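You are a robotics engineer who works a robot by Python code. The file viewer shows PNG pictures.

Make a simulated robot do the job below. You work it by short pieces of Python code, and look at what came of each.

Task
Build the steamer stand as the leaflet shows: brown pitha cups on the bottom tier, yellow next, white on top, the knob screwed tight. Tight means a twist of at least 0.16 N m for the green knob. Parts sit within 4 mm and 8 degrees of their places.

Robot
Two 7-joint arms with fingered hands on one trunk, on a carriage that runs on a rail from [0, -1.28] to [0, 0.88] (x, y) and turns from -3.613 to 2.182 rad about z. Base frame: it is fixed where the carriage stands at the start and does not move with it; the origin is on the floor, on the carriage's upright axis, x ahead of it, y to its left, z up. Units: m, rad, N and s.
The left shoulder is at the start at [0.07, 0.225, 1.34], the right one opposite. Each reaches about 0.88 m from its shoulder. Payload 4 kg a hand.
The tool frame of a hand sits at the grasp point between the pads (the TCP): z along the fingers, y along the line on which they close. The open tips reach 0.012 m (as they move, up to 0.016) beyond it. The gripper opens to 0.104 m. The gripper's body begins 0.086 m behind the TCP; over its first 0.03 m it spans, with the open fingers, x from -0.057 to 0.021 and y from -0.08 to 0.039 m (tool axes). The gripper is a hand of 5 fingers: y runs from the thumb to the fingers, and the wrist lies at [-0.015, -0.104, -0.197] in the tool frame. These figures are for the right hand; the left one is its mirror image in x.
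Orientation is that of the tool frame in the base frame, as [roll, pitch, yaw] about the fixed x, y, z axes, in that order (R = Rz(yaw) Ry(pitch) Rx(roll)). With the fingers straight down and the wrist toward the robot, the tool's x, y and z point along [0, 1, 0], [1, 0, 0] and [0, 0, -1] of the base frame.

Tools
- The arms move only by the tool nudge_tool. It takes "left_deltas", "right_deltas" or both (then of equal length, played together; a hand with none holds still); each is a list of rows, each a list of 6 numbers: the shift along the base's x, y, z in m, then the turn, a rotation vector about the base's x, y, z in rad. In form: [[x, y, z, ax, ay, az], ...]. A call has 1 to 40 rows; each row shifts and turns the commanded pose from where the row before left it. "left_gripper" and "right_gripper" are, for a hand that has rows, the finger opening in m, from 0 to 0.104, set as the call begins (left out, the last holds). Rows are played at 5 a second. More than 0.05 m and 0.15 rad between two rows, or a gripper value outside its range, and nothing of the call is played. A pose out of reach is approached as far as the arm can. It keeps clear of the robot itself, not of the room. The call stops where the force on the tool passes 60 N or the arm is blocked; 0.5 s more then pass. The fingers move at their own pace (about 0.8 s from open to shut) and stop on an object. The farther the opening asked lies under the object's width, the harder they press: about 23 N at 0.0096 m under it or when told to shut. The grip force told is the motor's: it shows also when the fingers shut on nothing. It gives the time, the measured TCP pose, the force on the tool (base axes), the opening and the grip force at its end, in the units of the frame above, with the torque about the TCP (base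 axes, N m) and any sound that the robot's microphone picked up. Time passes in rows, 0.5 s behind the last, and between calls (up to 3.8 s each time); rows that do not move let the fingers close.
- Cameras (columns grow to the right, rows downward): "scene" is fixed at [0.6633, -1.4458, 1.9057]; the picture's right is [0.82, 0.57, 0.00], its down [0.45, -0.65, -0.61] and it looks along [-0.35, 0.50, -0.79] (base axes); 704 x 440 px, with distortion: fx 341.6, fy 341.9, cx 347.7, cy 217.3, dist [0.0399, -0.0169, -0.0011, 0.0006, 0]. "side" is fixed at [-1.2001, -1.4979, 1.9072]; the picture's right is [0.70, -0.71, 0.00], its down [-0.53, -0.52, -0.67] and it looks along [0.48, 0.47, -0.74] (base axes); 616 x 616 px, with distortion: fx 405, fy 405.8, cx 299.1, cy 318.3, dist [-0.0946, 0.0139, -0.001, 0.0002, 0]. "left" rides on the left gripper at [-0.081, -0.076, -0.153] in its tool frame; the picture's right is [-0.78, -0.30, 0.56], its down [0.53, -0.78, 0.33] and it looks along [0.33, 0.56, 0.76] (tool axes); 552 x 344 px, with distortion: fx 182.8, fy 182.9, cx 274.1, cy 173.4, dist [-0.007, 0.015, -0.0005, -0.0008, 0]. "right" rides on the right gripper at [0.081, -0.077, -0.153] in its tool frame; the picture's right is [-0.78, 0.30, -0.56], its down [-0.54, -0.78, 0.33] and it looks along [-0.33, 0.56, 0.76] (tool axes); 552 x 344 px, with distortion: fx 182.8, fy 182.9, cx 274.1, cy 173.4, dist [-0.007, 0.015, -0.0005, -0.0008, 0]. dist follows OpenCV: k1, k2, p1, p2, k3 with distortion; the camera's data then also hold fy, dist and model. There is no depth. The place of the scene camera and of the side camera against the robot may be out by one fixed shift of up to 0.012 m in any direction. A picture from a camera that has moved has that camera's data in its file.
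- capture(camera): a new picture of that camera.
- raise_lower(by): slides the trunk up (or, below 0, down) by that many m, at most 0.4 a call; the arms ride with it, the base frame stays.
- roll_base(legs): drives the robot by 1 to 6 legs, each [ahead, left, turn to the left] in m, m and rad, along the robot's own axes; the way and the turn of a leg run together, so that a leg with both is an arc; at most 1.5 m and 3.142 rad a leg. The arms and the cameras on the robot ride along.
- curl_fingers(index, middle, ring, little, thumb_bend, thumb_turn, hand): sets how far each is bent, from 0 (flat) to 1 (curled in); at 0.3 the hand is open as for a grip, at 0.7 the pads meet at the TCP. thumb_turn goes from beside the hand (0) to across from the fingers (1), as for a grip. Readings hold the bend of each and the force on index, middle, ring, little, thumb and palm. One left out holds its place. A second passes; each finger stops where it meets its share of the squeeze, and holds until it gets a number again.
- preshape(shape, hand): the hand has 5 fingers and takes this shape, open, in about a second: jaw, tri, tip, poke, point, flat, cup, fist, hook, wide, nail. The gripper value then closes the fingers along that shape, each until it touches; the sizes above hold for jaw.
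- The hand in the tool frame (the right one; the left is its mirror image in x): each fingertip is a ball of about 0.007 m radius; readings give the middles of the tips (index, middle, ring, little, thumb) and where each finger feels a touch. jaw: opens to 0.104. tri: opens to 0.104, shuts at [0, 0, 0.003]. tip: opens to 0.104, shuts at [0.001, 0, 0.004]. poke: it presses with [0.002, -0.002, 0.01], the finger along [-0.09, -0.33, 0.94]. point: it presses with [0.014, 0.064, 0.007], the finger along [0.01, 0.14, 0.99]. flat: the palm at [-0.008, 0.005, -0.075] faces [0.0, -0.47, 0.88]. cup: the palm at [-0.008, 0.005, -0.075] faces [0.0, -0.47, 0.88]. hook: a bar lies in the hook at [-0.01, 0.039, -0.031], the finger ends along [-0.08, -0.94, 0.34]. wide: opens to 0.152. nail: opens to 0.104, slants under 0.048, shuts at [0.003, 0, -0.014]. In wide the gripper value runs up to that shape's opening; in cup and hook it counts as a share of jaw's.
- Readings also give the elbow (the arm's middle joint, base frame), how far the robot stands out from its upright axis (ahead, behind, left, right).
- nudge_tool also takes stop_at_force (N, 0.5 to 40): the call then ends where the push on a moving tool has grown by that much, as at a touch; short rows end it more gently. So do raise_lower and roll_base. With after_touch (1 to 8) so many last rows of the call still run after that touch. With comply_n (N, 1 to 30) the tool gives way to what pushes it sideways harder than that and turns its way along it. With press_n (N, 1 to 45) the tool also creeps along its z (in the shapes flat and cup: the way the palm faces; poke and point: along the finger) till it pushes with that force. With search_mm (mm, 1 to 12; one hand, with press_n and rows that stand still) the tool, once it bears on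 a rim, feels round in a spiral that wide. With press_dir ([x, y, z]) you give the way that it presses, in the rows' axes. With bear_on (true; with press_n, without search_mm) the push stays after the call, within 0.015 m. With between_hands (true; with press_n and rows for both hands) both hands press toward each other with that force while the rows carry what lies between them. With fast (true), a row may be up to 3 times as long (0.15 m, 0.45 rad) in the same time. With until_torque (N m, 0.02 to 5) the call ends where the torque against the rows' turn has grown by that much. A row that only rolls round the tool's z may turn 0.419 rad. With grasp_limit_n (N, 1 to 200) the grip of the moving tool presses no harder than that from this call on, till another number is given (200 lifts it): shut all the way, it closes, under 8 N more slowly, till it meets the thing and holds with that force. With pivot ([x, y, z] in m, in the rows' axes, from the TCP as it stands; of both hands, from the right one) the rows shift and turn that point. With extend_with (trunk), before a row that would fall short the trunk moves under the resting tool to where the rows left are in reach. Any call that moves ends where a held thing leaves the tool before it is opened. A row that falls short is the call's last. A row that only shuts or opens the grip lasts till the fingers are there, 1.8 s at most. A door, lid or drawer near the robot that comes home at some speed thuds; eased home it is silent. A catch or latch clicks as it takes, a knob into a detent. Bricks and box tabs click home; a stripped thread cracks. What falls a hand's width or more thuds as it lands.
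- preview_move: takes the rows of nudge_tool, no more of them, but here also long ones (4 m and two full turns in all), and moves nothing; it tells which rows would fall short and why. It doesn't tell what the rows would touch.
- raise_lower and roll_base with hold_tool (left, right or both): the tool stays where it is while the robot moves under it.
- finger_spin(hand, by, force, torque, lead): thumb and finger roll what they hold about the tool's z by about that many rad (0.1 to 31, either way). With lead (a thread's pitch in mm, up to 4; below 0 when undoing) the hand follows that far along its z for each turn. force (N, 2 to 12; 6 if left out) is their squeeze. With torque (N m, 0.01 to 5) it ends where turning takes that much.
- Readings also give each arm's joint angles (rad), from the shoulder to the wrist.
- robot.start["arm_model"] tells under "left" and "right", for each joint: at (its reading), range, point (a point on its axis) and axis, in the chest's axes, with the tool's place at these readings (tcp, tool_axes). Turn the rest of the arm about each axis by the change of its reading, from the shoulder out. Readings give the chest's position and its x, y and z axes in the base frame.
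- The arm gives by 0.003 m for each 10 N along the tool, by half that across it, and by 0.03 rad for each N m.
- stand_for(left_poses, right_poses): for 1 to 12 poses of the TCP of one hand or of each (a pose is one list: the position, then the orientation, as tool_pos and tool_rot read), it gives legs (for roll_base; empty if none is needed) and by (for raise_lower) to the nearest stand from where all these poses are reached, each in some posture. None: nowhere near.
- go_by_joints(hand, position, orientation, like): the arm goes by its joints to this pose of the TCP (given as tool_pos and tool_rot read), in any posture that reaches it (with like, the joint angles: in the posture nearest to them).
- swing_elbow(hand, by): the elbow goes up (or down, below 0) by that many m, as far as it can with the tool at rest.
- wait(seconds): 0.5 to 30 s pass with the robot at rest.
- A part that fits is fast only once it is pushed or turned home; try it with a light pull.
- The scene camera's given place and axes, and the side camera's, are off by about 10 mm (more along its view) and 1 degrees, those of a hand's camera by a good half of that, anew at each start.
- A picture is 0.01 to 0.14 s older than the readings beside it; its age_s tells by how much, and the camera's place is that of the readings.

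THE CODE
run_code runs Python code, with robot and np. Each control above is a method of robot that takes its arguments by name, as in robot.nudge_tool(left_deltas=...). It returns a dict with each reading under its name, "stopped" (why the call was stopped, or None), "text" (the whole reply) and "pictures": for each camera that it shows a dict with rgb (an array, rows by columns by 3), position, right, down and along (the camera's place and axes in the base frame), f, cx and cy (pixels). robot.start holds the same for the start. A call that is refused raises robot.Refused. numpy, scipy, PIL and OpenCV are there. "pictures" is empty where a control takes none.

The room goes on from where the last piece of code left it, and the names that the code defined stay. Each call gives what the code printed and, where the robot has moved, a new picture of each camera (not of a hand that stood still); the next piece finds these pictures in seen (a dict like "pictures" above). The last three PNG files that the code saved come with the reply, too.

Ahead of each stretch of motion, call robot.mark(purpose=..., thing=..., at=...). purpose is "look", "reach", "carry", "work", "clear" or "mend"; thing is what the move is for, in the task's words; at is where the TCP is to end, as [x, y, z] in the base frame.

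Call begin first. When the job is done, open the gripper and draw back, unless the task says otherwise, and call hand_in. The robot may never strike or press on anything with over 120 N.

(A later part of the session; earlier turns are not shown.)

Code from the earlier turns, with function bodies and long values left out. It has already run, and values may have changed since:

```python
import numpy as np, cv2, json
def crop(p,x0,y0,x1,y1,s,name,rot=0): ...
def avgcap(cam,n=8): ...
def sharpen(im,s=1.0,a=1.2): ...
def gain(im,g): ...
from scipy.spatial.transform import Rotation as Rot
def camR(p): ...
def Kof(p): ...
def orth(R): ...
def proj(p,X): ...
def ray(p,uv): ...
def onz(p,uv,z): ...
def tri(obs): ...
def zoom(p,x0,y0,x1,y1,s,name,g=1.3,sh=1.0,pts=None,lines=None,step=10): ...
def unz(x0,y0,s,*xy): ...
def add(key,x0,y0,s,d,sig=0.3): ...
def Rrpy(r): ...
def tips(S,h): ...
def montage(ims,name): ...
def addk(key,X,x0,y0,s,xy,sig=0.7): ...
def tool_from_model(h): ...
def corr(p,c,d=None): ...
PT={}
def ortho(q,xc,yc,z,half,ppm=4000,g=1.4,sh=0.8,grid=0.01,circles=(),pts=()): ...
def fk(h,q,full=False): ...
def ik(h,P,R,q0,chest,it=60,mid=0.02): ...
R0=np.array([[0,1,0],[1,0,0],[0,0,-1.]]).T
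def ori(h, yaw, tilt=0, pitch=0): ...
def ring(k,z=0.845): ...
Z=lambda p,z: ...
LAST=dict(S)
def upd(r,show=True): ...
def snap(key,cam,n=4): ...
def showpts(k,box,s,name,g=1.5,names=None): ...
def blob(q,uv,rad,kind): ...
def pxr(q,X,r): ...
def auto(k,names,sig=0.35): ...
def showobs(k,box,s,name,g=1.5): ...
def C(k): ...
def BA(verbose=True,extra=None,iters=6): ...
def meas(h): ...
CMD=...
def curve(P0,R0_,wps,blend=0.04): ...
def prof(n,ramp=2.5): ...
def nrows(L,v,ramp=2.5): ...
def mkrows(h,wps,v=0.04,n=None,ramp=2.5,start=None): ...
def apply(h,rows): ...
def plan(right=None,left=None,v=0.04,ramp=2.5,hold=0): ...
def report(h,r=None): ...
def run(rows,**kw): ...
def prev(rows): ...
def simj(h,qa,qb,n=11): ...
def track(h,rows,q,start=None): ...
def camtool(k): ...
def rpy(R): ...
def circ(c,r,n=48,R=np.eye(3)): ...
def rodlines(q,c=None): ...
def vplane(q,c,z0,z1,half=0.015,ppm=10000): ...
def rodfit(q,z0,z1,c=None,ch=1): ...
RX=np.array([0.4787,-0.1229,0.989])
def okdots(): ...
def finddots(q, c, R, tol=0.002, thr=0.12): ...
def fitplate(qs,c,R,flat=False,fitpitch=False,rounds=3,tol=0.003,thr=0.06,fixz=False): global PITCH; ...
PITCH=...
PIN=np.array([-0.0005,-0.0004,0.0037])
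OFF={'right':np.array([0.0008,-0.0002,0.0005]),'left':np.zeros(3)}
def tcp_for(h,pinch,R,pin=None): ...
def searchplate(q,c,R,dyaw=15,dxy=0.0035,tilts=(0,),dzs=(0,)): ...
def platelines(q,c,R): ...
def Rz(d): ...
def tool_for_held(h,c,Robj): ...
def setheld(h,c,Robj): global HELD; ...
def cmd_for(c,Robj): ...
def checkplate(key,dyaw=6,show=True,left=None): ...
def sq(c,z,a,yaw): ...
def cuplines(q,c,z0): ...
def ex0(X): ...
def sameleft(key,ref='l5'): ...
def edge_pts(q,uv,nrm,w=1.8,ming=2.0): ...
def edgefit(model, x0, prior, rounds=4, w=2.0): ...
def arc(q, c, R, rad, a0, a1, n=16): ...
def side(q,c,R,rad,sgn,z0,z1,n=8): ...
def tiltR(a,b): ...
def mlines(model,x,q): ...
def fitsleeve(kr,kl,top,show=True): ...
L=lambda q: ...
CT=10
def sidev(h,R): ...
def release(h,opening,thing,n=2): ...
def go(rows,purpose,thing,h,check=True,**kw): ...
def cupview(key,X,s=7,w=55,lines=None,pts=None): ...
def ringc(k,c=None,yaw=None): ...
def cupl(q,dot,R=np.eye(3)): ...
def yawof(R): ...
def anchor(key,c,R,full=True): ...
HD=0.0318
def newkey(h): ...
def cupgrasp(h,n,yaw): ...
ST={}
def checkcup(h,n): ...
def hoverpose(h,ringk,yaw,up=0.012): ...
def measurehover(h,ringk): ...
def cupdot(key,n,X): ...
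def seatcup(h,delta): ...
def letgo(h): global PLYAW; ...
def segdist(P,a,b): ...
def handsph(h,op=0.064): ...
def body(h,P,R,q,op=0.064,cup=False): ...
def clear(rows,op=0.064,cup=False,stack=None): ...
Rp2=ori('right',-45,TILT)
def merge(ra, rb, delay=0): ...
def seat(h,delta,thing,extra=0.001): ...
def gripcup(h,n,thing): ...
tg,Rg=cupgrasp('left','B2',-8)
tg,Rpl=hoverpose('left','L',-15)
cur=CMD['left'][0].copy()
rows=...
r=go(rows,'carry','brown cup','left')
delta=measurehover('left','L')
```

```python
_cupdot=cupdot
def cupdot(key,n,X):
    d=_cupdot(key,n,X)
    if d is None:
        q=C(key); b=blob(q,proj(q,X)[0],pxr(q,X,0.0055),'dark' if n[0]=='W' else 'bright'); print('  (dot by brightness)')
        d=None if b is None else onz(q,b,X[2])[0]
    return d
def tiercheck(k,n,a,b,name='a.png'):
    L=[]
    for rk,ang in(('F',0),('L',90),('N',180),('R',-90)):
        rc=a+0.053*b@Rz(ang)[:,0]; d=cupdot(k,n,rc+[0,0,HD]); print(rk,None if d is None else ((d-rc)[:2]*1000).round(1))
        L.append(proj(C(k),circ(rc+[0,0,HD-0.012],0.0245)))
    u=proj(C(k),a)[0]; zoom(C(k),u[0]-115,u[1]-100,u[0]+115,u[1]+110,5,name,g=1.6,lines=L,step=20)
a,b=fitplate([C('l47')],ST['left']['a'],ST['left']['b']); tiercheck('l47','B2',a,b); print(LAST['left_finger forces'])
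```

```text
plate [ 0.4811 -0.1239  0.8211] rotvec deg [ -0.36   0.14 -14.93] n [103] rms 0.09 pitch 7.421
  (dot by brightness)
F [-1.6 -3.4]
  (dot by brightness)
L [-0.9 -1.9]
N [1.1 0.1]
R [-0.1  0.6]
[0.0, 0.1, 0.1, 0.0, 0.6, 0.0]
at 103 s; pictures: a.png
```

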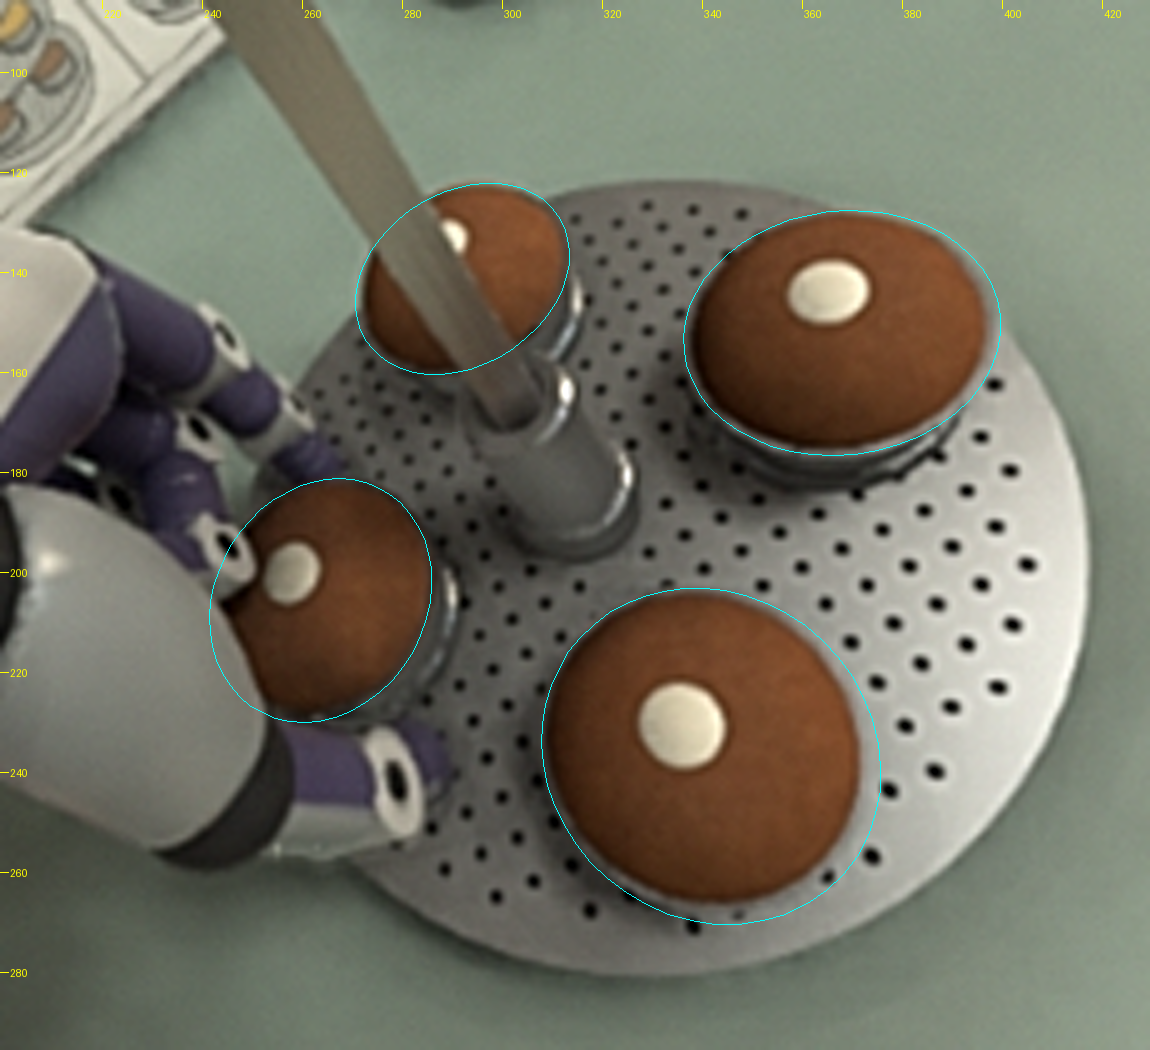

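```python
k=newkey('right'); snap(k,'right'); p,R=camtool(k)
a2,b2=searchplate(C(k),Z(PT['P2'],0.8063),np.eye(3),dyaw=5); a2,b2=fitplate([C(k)],a2,b2,tol=0.002)
rel=a2-p; print('plate rel to tcp',rel.round(4))
# want: plate centre 0.0141 under the TCP, on the pinch line
pin=Rp2@PIN; mv=np.r_[rel[:2]-pin[:2],rel[2]+0.0143]; print(mv)
tgR=CMD['right'][0]+mv
cur=CMD['left'][0].copy(); RL=ori('left',-45,CT); PL=np.array([0.45,0.07,0.995])
rowsL=plan(left=[(cur+[0,0.002,0.055],None,0.022),(PL,RL)],v=0.03,ramp=3)
rowsR=plan(right=[(tgR,Rp2)],v=0.014,ramp=2)
rows=merge(rowsL,rowsR,len(rowsL['left_deltas'])-len(rowsR['right_deltas'])); clear(rows)
r=go(rows,'reach','second steamer plate','right',right_gripper=0.040)
def platecheck(a,b,dxy=0.0035,dyaw=8,tilts=(0,)):
    k=newkey('right'); snap(k,'right'); p,R=camtool(k)
    a,b=searchplate(C(k),a,b,dyaw=dyaw,dxy=dxy,tilts=tilts); a,b=fitplate([C(k)],a,b,tol=0.002)
    print(k,'hub vs pinch mm',((a-p-R@PIN)*1000).round(1),'in tool',(R.T@(a-p)).round(4),LAST['right_finger forces'])
    zoom(C(k),185,140,360,320,5,'a.png',g=1.6,lines=platelines(C(k),a,b),step=20); return k,p,R,a,b
k,p,R,a2,b2=platecheck(a2,b2)
```

```text
score 0.011
plate [ 0.626  -0.6472  0.8077] rotvec deg [1.27 0.86 2.7 ] n [52] rms 0.85 pitch 7.421
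plate rel to tcp [-0.002   0.0003 -0.062 ]
[-0.00263538 -0.0008876  -0.04770209]
  right rod gap 0.445 row 10 part 23 | end gap 0.445 | min joint margin 0.84 end q [ 0.4  0.8 -0.7  1.6  0.3 -0.9  1.6] elbow [ 0.18 -0.77  1.03]
  left rod gap 0.041 row 0 part 17 | end gap 0.147 | min joint margin 0.48 end q [ 0.6  1.5 -0.7  1.8  2.  -1.  -0.6] elbow [0.1  0.25 1.22]
  arm-arm gap 0.465 row 1 of 11
t 106.0 stopped None
  right pos [ 0.6247 -0.6504  0.8223] err mm [ 1.4 -0.4  1.9] mrad [ 0. -1.  1.] F [0.5, 0.0, 0.1] T [-0.01, -0.03, -0.03] open 0.0405 grip 0.1
  left pos [0.4505 0.0698 0.9957] err mm [ 0.5 -0.2  0.7] mrad [ -2. -10.  -3.] F [0.1, 0.3, -0.8] T [-0.01, 0.0, 0.01] open 0.0634 grip 0.0
["left joints allow a turn about the tool's z of: [2.618, -3.142]", "right joints allow a turn about the tool's z of: [2.618, -2.793]"]
score 0.089
plate [ 0.6249 -0.6477  0.8073] rotvec deg [ 0.22  0.15 11.27] n [130] rms 0.14 pitch 7.421
r49 hub vs pinch mm [  0.2  -0.1 -11.8] in tool [-0.0058 -0.0002  0.0143] [0.1, 0.0, 0.1, 0.0, 0.0, 0.0]
at 106 s; pictures: scene, right, left, side, a.png
```

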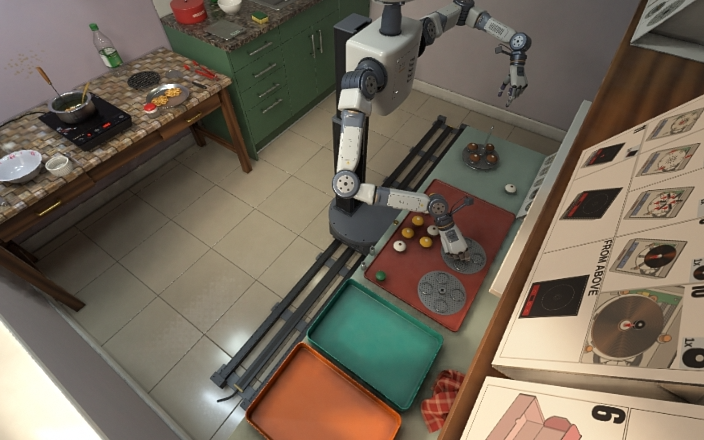

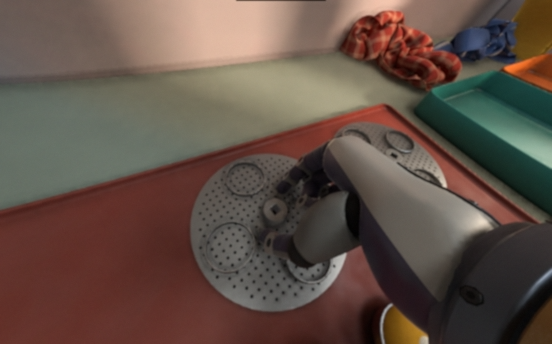

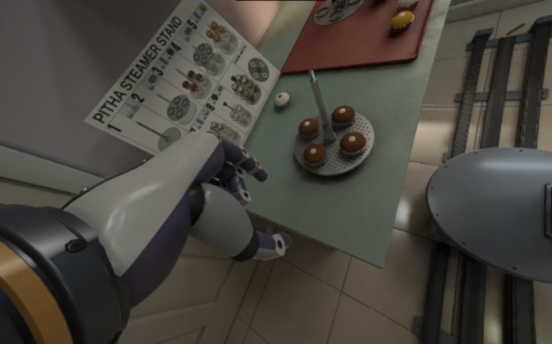

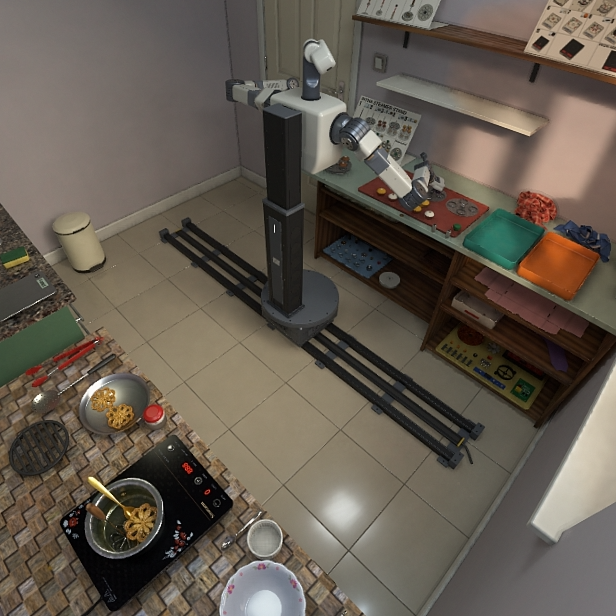

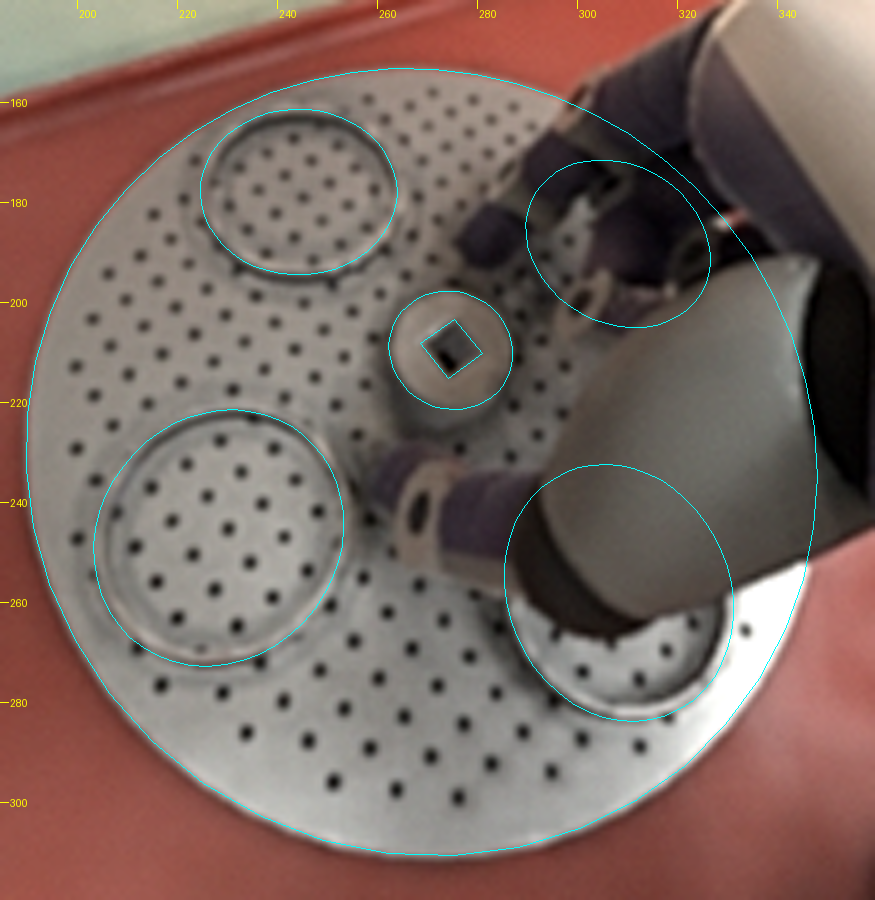

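```python
robot.mark(purpose='reach',thing='second steamer plate',at=(CMD['right'][0]-[0,0,0.0012]).tolist())
r=run({'right_deltas':[[0,0,-0.0012,0,0,0],[0.]*6,[0.]*6]},right_gripper=0.014); print(r.get('right_touch'))
k,p,R,a2,b2=platecheck(a2,b2,dyaw=10)
assert LAST['right_finger forces'][0]>6 and LAST['right_finger forces'][4]>6
b2=b2@Rz(-90)    # same plate, by its fourfold symmetry
HELD=(R.T@(a2-p),R.T@b2); OFF['right']=np.array([0.0005,0.0008,0.0014])
tg,Rt=tool_for_held('right',Z(RX,1.006),Rz(-15+3)); print('hand yaw',yawof(Rt@R0.T))
cur=CMD['right'][0].copy()
rows=plan(right=[(cur+[0,0,0.085],None,0.04),((0.53,-0.32,1.03),Rt,0.07),(tg+[0,0,0.006],Rt,0.01),(tg,Rt)],v=0.036,ramp=3); clear(rows,0.025)
r=go(rows,'carry','second steamer plate','right'); print(r.get('right_touch'))
k=newkey('right'); snap(k,'right'); p,R=camtool(k)
k,p,R,c,RR=platecheck(p+R@HELD[0],R@HELD[1],dxy=0.002,dyaw=9,tilts=(-3,0,3)); kr=k
kl=newkey('left'); snap(kl,'left',8); cl,Rl=fitplate([C(kl)],c,RR,tol=0.003)
u=proj(C(kl),c)[0]; zoom(C(kl),u[0]-70,u[1]-50,u[0]+90,u[1]+130,5,'b.png',g=1.6,lines=platelines(C(kl),cl,Rl)+[proj(C(kl),np.array([Z(RX,0.87),Z(RX,0.99)]))],step=20);
```

```text
t 107.0 stopped None
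  right pos [ 0.624  -0.6499  0.8202] err mm [0.7 0.1 1. ] mrad [ 0. -1.  1.] F [-0.3, 0.1, -0.1] T [-0.02, 0.0, -0.01] open 0.0216 grip 21.9
["right joints allow a turn about the tool's z of: [2.618, -2.793]"]
[[-0.0006, 0.012, 0.0034], None, None, None, [0.0003, -0.0113, 0.0019]]
score 0.093
plate [ 0.6257 -0.6485  0.8082] rotvec deg [2.100e-01 1.000e-02 1.111e+01] n [133] rms 0.14 pitch 7.421
r50 hub vs pinch mm [  0.4  -0.8 -10.5] in tool [-0.0055  0.0004  0.0129] [19.4, 0.0, 0.1, 0.0, 19.4, 0.0]
hand yaw 21.91241233412184
  right rod gap 0.017 row 21 part 0 | end gap 0.017 | min joint margin 0.49 end q [ 1.   0.1 -1.1  1.8  0.7 -1.3  1.1] elbow [ 0.36 -0.54  1.06]
  arm-arm gap 0.149 row 21 of 22
t 111.9 stopped None
  right pos [ 0.4781 -0.1235  1.0188] err mm [0.  1.2 0.2] mrad [ 1.  1. -4.] F [0.7, 0.3, -2.0] T [0.01, -0.01, -0.02] open 0.0207 grip 16.3
["right joints allow a turn about the tool's z of: [2.094, -2.793]"]
[[0.0, 0.0118, 0.0035], None, None, None, [-0.0005, -0.0125, 0.0031]]
score 0.093
plate [ 0.4789 -0.1226  1.0047] rotvec deg [ -1.03  -0.44 -13.22] n [133] rms 0.12 pitch 7.421
r52 hub vs pinch mm [  0.9  -0.2 -11.1] in tool [-0.006   0.0003  0.0134] [13.6, 0.0, 0.0, 0.0, 13.6, 0.1]
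plate [ 0.4791 -0.1301  1.0008] rotvec deg [ -0.78  -0.25 -13.38] n [126] rms 0.15 pitch 7.421
at 112 s; pictures: scene, right, side, a.png, b.png
```

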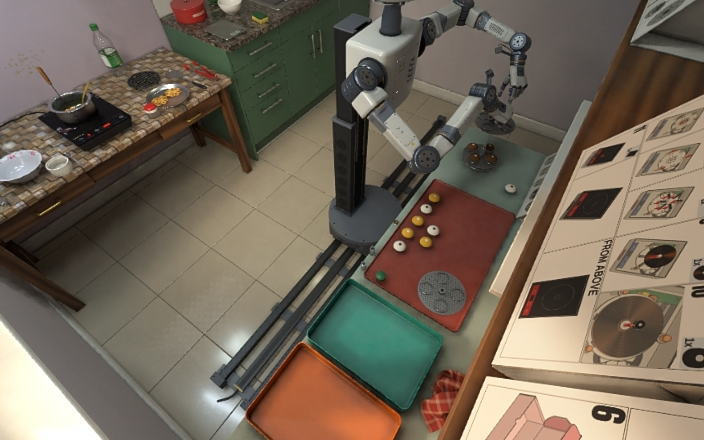

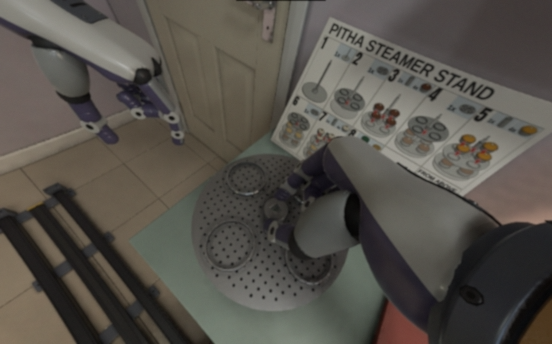

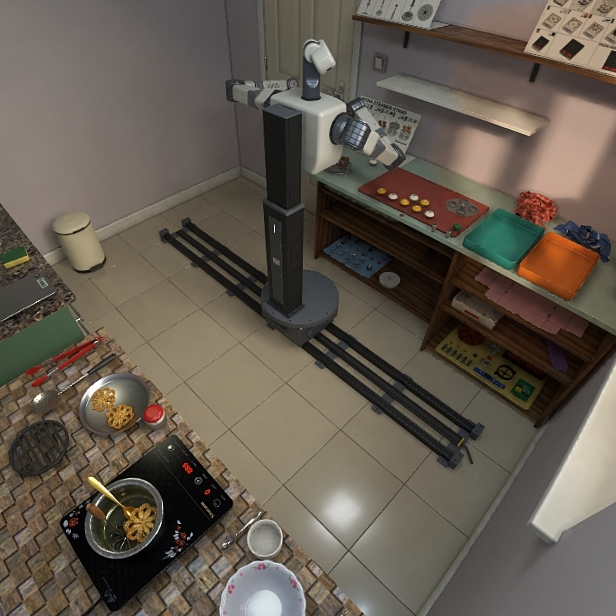

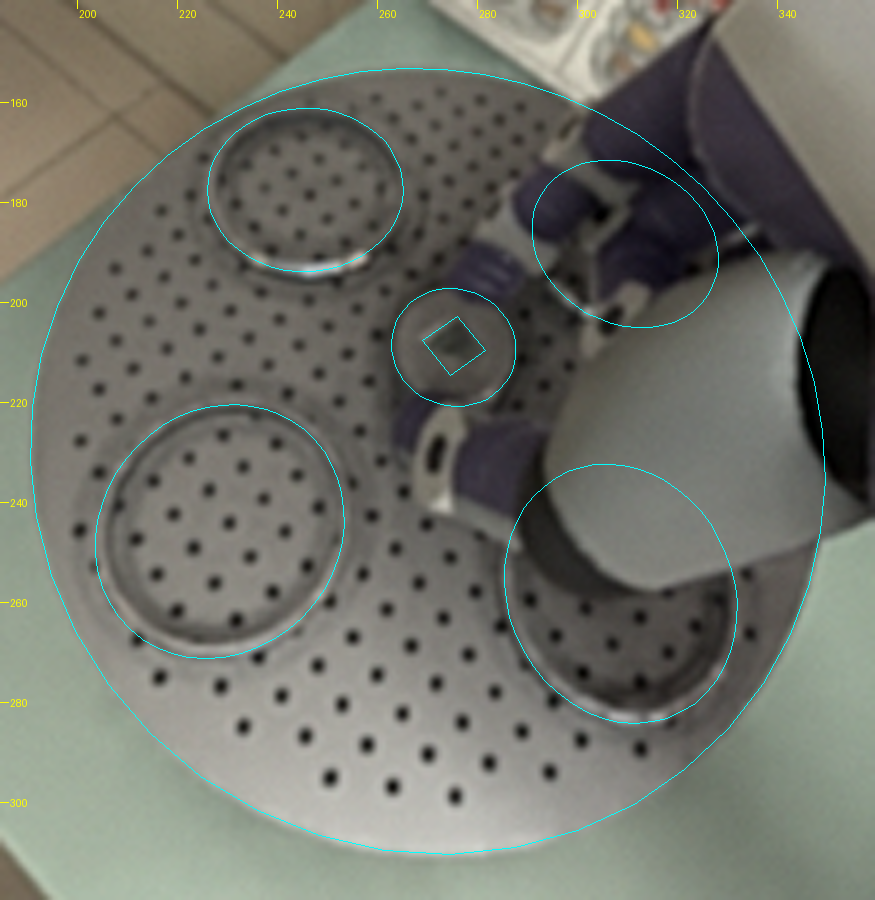

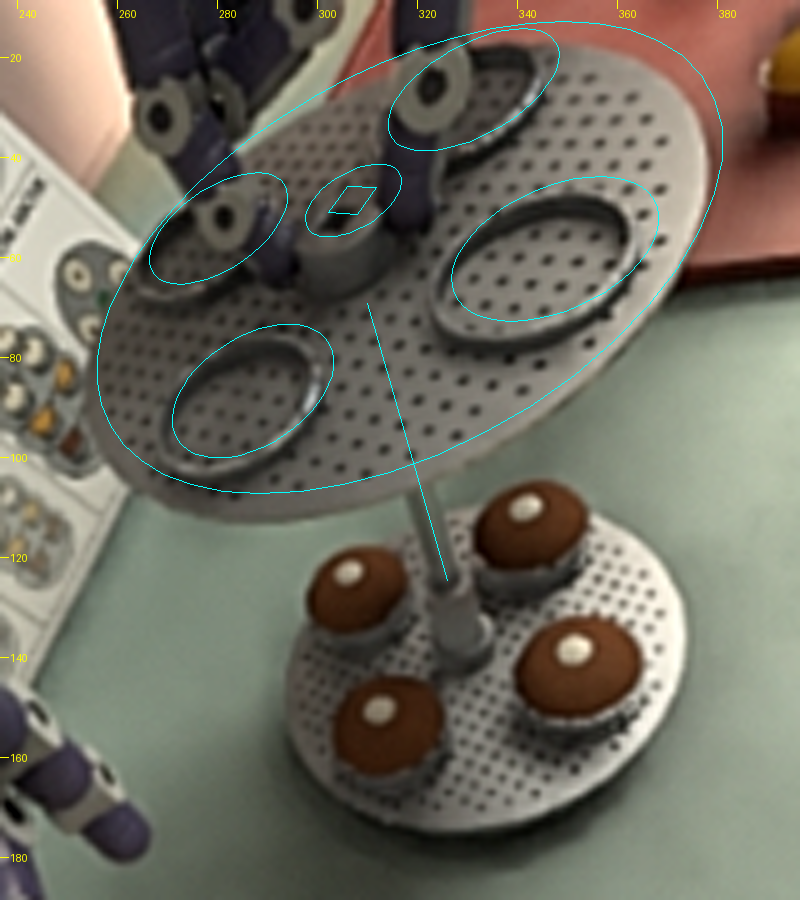

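```python
cl,Rl=fitplate([C(kl)],cl+PITCH*Rl[:,1],Rl,tol=0.002)
a,b=searchplate(C(kl),np.array([0.4795,-0.1235,0.820]),Rz(-15),dyaw=3); a,b=fitplate([C(kl)],a,b,tol=0.002)
for z0,z1 in[(0.885,0.90),(0.90,0.915)]: az_,l_,r_,s_,e_=rodfit(C(kl),z0,z1); print(round(az_,1),'rod lateral',round((l_+r_)/2,2),round(r_-l_,2),round(e_,2))
az=np.radians(az_); rt=np.array([np.sin(az),-np.cos(az),0]); fw=np.array([np.cos(az),np.sin(az),0])
for nm,cc in(('held/left',cl),('bottom/left',a),('held/right',c)): print(nm,'lat',round((cc-RX)@rt*1000,2),'depth',round((cc-RX)@fw*1000,2))
zoom(C(kl),u[0]-70,u[1]-50,u[0]+90,u[1]+130,5,'b.png',g=1.6,lines=platelines(C(kl),cl,Rl)+platelines(C(kl),a,b)[:1],step=20);
```

```text
plate [ 0.4808 -0.1229  1.0007] rotvec deg [ -0.8   -0.25 -13.39] n [149] rms 0.14 pitch 7.421
score 0.035
plate [ 0.4802 -0.1238  0.82  ] rotvec deg [  0.23   0.42 -14.65] n [56] rms 0.1 pitch 7.421
-59.7 rod lateral 3.1 15.87 1.43
-59.7 rod lateral 0.66 11.89 1.08
held/left lat -1.84 depth 1.03
bottom/left lat -0.82 depth 1.55
held/right lat -0.33 depth -0.12
at 112 s; pictures: b.png
```

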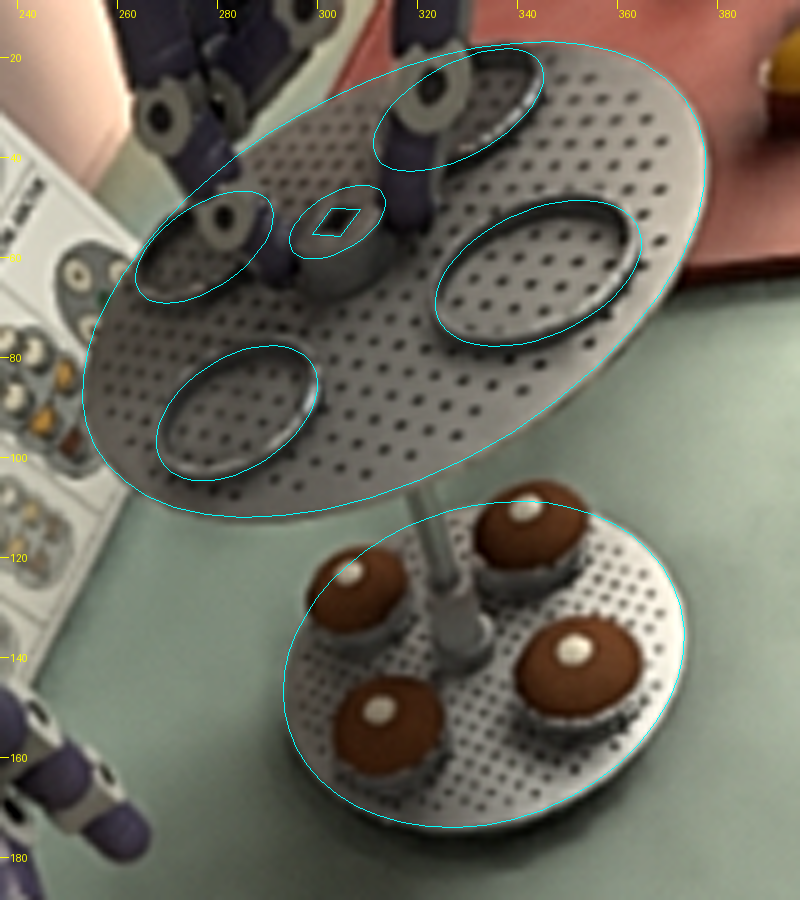

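```python
print(list(seen))
if 'left' in seen:
    q=corr(seen['left'],'left'); 
    for kk in['position','right','down','along']: q[kk]=C(kl)[kk]
    for z0,z1 in[(0.92,0.94),(0.94,0.955),(0.955,0.97)]: print(np.round(rodfit(q,z0,z1),2))
setheld('right',c-0.0004*rt,RR)
YP=-15.5
a_=cmd_for(Z(RX,0.997),Rz(YP)); b_=cmd_for(Z(RX,0.958),Rz(YP))
rows={'right_deltas':mkrows('right',[a_],n=3,ramp=1)+mkrows('right',[b_],n=9,ramp=0.5,start=a_)}
r=go(rows,'carry','second steamer plate','right',check=False,stop_at_force=3.5)
k=newkey('right'); snap(k,'right'); p,R=camtool(k); k,p,R,c,RR=platecheck(p+R@HELD[0],R@HELD[1],dxy=0.003,dyaw=5,tilts=(-3,0,3))
```

```text
['scene', 'right', 'left', 'side']
[-59.72  -1.47  -1.2    1.81   0.87]
[-59.72   5.08   4.74   1.87   2.61]
[-59.72  -2.1   10.44  -0.56   2.11]
t 114.3 stopped stopped in row 10 (right hand): the force on the tool changed by as much as was asked; the commanded pose now lies on the row's line, as far along as the tool got
  right pos [ 0.4776 -0.1255  0.9912] err mm [ 0.1 -0.1 19.3] mrad [ 3. -4.  5.] F [1.2, -0.7, -0.8] T [0.0, 0.02, 0.0] open 0.0208 grip 16.1
["right joints allow a turn about the tool's z of: [2.269, -2.967]", "stopped in row 10 (right hand): the force on the tool changed by as much as was asked; the commanded pose now lies on the row's line, as far along as the tool got"]
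score 0.094
plate [ 0.4797 -0.124   0.9768] rotvec deg [ -0.92  -1.16 -14.46] n [136] rms 0.17 pitch 7.421
r55 hub vs pinch mm [  1.2  -0.4 -11.2] in tool [-0.0064  0.0005  0.0132] [13.8, 0.0, 0.1, 0.0, 13.4, 0.0]
at 114 s; pictures: scene, right, side, a.png
```

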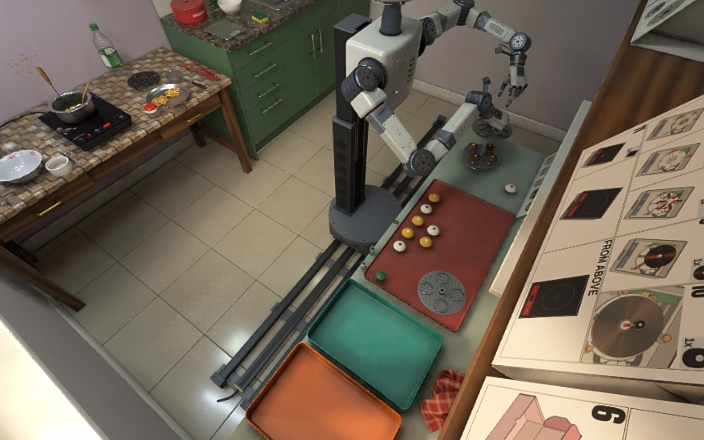

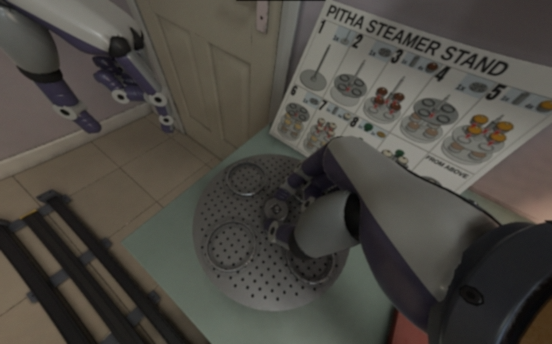

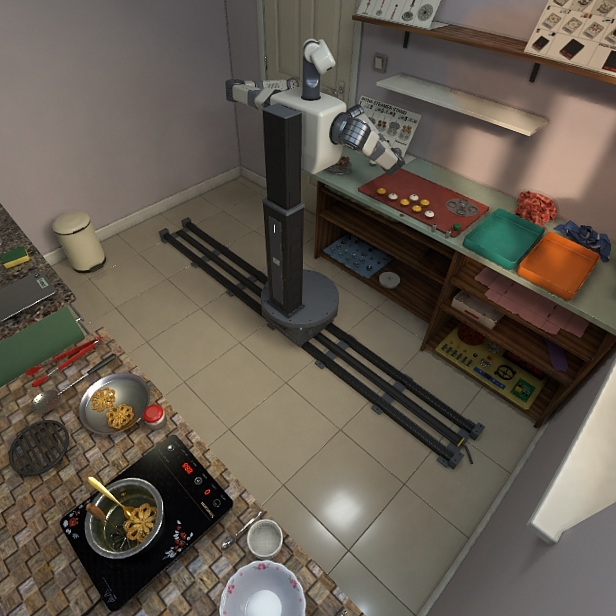

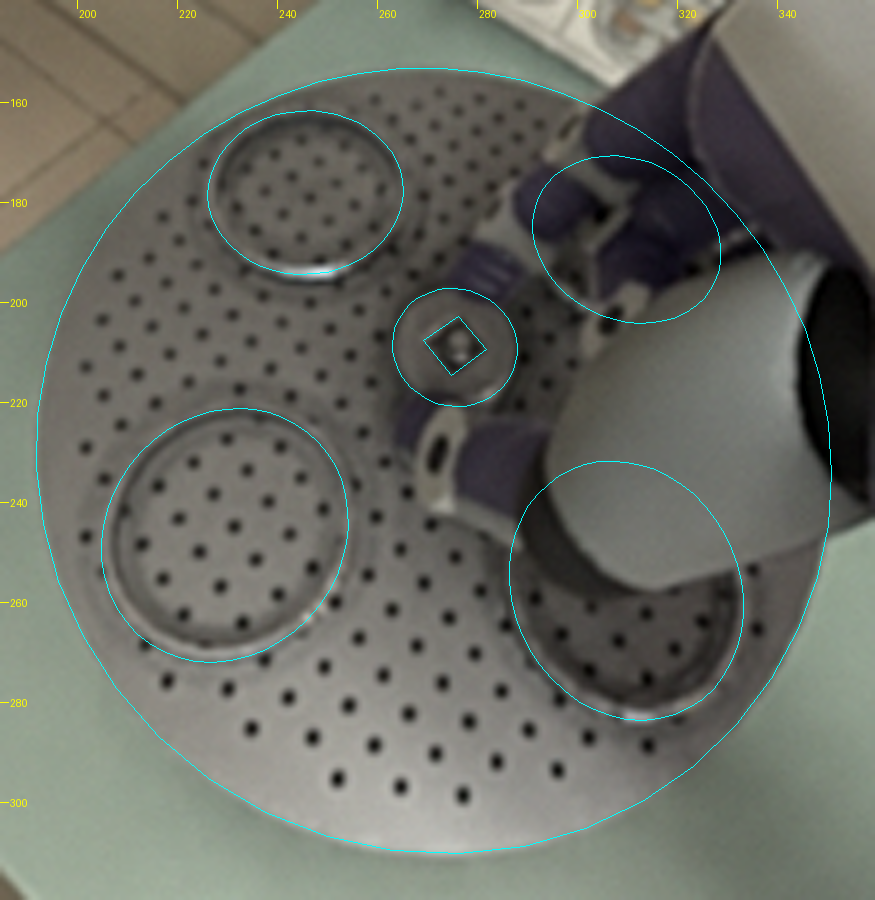

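```python
kr=newkey('right'); snap(kr,'right',16); kl2=newkey('left'); snap(kl2,'left',16)
c,RR=fitplate([C(kr)],c,RR,tol=0.002)
cl2,Rl2=searchplate(C(kl2),c+(cl-np.array([0.4789,-0.1226,1.0047])),RR,dyaw=2,dxy=0.003); cl2,Rl2=fitplate([C(kl2)],cl2,Rl2,tol=0.002)
def holeview(k,c,R,z=0.013):
    q=C(k); L=[(c+z*R[:,2]+0.0045*np.array(s)@R[:,:2].T)[:2] for s in[(1,1),(1,-1),(-1,-1),(-1,1)]]
    return ortho(q,c[0]+z*R[0,2],c[1]+z*R[1,2],c[2]+z,0.015,20000,g=2.2,sh=1.5,grid=0.005,pts=L,circles=[(c[0]+z*R[0,2],c[1]+z*R[1,2],0.003)])
montage([holeview(kr,c,RR),holeview(kl2,cl2,Rl2)],'a.png')
u=proj(C(kl2),cl2)[0]; v=proj(C(kr),c)[0]
montage([zoom(C(kr),v[0]-16,v[1]-22,v[0]+20,v[1]+14,18,None,g=2.2,sh=1.5),zoom(C(kl2),u[0]-20,u[1]-24,u[0]+16,u[1]+12,18,None,g=2.2,sh=1.5)],'b.png')
```

```text
plate [ 0.4797 -0.124   0.9768] rotvec deg [ -0.92  -1.16 -14.46] n [137] rms 0.19 pitch 7.421
score 0.071
plate [ 0.4801 -0.1248  0.9733] rotvec deg [ -0.58  -0.91 -14.62] n [152] rms 0.12 pitch 7.421
at 114 s; pictures: a.png, b.png
```

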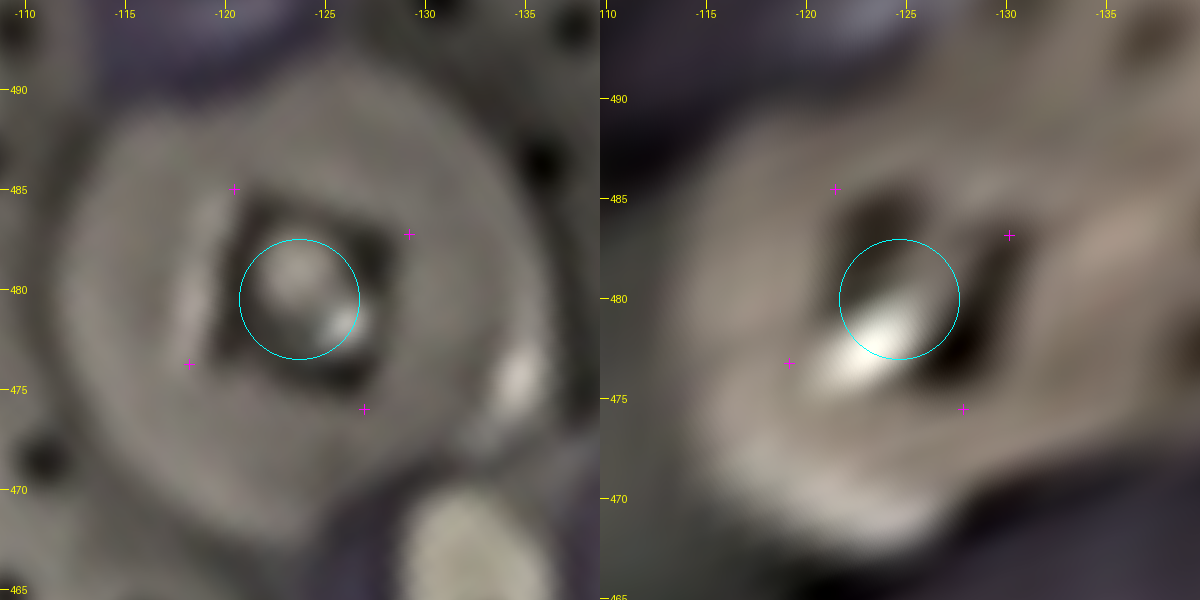

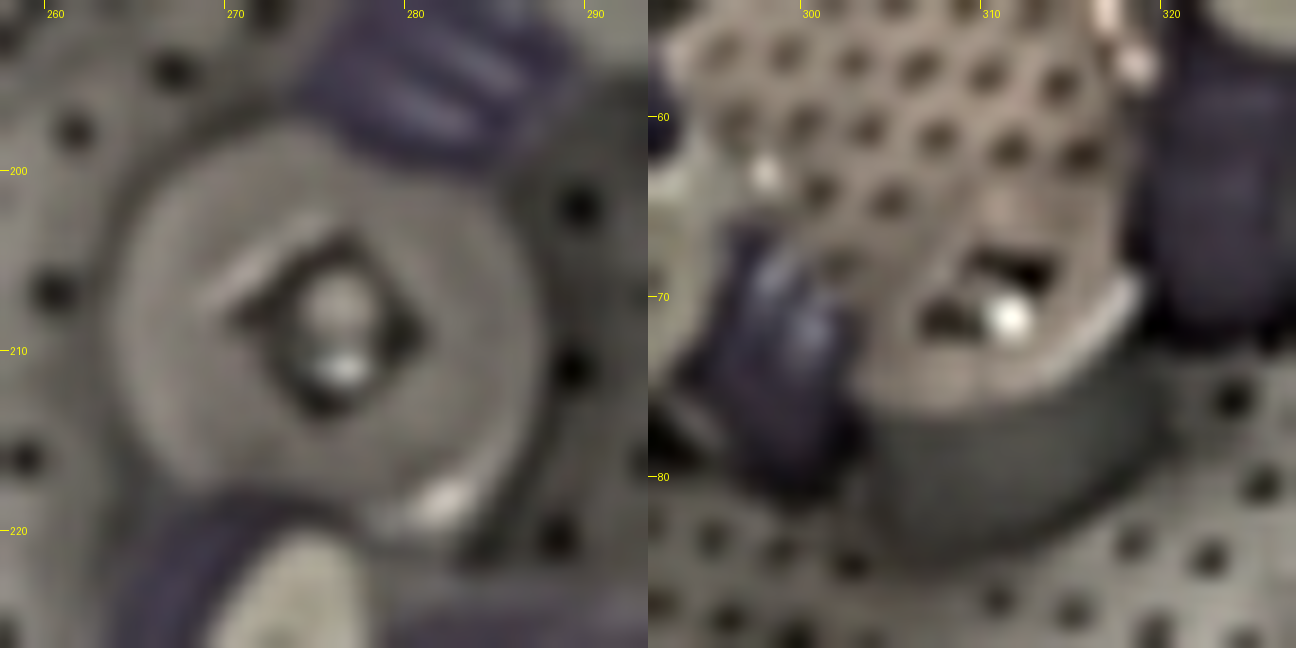

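```python
CMD['right']=[np.r_[b_[0][:2],meas('right')[0][2]-0.001],b_[1]]
dR=Rot.from_matrix(Rz(-15)@RR.T).as_rotvec(); piv=c-camtool(kr)[0]-[0,0,0.002]
sh=np.array([0.0008,-0.0002,0])-np.cross(dR,piv); print(dR.round(4),sh.round(5))
rows={'right_deltas':[np.r_[sh/3,dR/3].tolist()]*3+[[0.]*6]*3}
P0,R0_=CMD['right'][0].copy(),CMD['right'][1].copy()
r=go(rows,'work','second steamer plate','right',check=False,press_n=2.5,press_dir=[0,0,-1])
CMD['right']=[np.r_[(P0+sh)[:2],meas('right')[0][2]-0.001],Rot.from_rotvec(dR).as_matrix()@R0_]
k=newkey('right'); snap(k,'right'); p,R=camtool(k); k,p,R,c,RR=platecheck(p+R@HELD[0],R@HELD[1],dxy=0.003,dyaw=5,tilts=(-3,0,3))
```

```text
[ 0.0186  0.018  -0.0094] [ 1.09e-03 -5.10e-04 -1.00e-05]
t 115.9 stopped None
  right pos [ 0.4769 -0.1244  0.9848] err mm [-1.7  1.5 -5.4] mrad [-0. -3. -4.] F [0.1, 1.2, -1.8] T [-0.01, 0.02, -0.01] open 0.0208 grip 16.3
["right joints allow a turn about the tool's z of: [2.269, -2.967]"]
score 0.095
plate [ 0.4775 -0.1231  0.9696] rotvec deg [  0.43   0.64 -15.44] n [135] rms 0.15 pitch 7.421
r59 hub vs pinch mm [  0.8  -0.1 -11.3] in tool [-0.0063  0.0004  0.0134] [13.7, 0.0, 0.1, 0.0, 13.7, 0.0]
at 116 s; pictures: scene, right, side, a.png
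```

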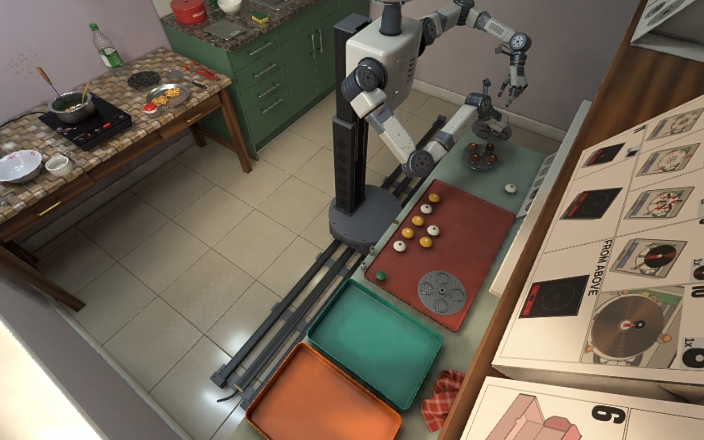

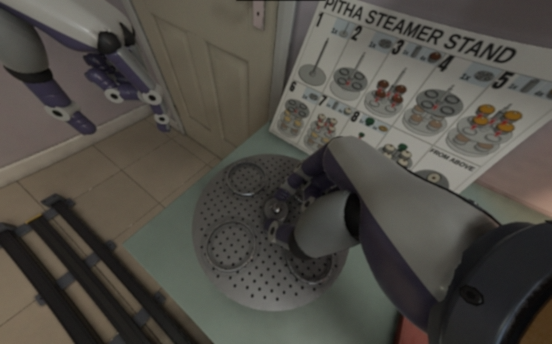

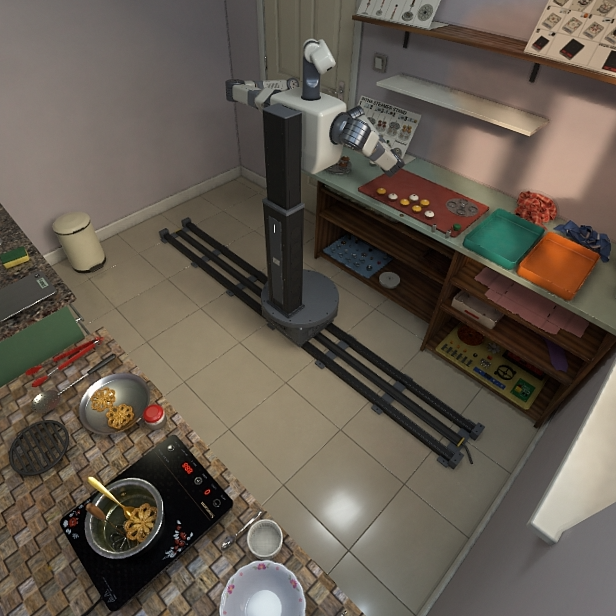

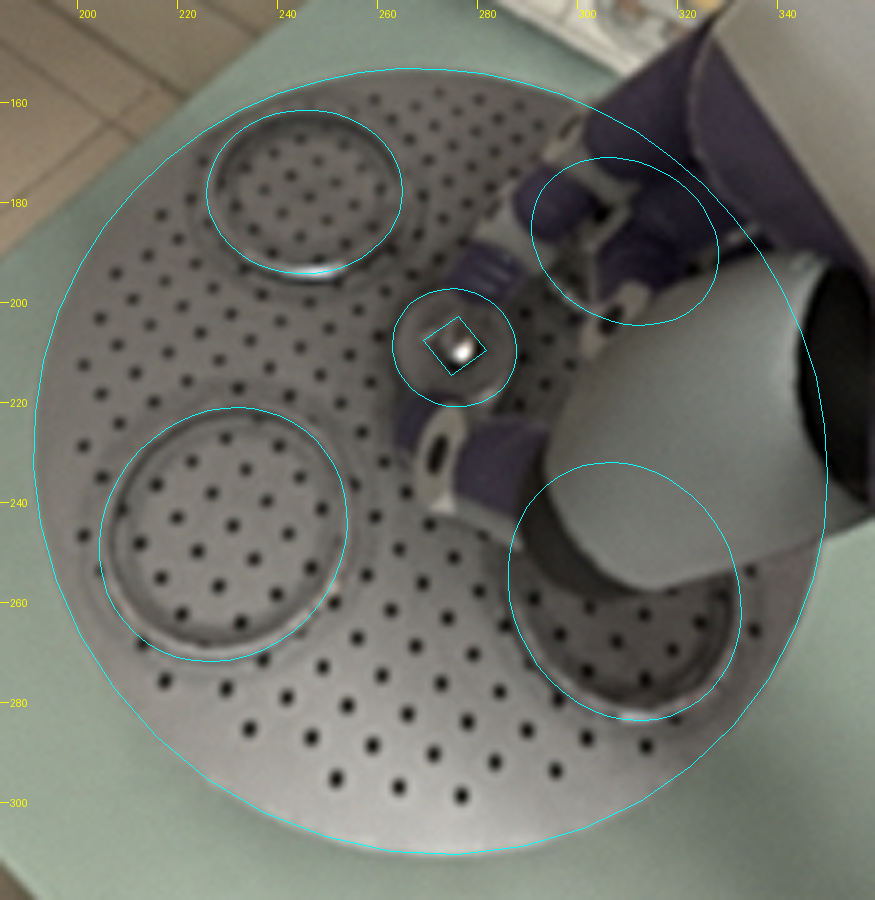

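```python
def slide(h,dz,thing,f=3.5):
    n=int(np.ceil(-dz/0.005)); P0,R0_=CMD[h][0].copy(),CMD[h][1].copy()
    r=go({h+'_deltas':[[0,0,dz/n,0,0,0]]*n},'carry',thing,h,check=False,stop_at_force=f)
    if r.get('stopped'): CMD[h]=[np.r_[P0[:2],meas(h)[0][2]-OFF[h][2]],R0_]
    return r
r=slide('right',0.867-c[2],'second steamer plate')
k=newkey('right'); snap(k,'right'); p,R=camtool(k); k,p,R,c,RR=platecheck(p+R@HELD[0],R@HELD[1],dxy=0.003,dyaw=5,tilts=(-3,0,3))
```

```text
t 120.8 stopped stopped in row 21 (right hand): the force on the tool changed by as much as was asked; the commanded pose now lies on the row's line, as far along as the tool got
  right pos [ 0.4795 -0.1264  0.8887] err mm [ 0.9 -0.5  7.5] mrad [-0. -3. -6.] F [0.9, -1.9, -0.6] T [0.03, -0.04, 0.02] open 0.0212 grip 16.6
["right joints allow a turn about the tool's z of: [1.047, -0.698]", "stopped in row 21 (right hand): the force on the tool changed by as much as was asked; the commanded pose now lies on the row's line, as far along as the tool got"]
score 0.087
plate [ 0.4798 -0.1242  0.8745] rotvec deg [  0.04   1.43 -15.72] n [122] rms 0.12 pitch 7.421
r61 hub vs pinch mm [  0.3   1.1 -10.5] in tool [-0.0048  0.0002  0.0133] [15.0, 0.0, 0.0, 0.0, 14.7, 0.1]
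at 121 s; pictures: scene, right, side, a.png
```

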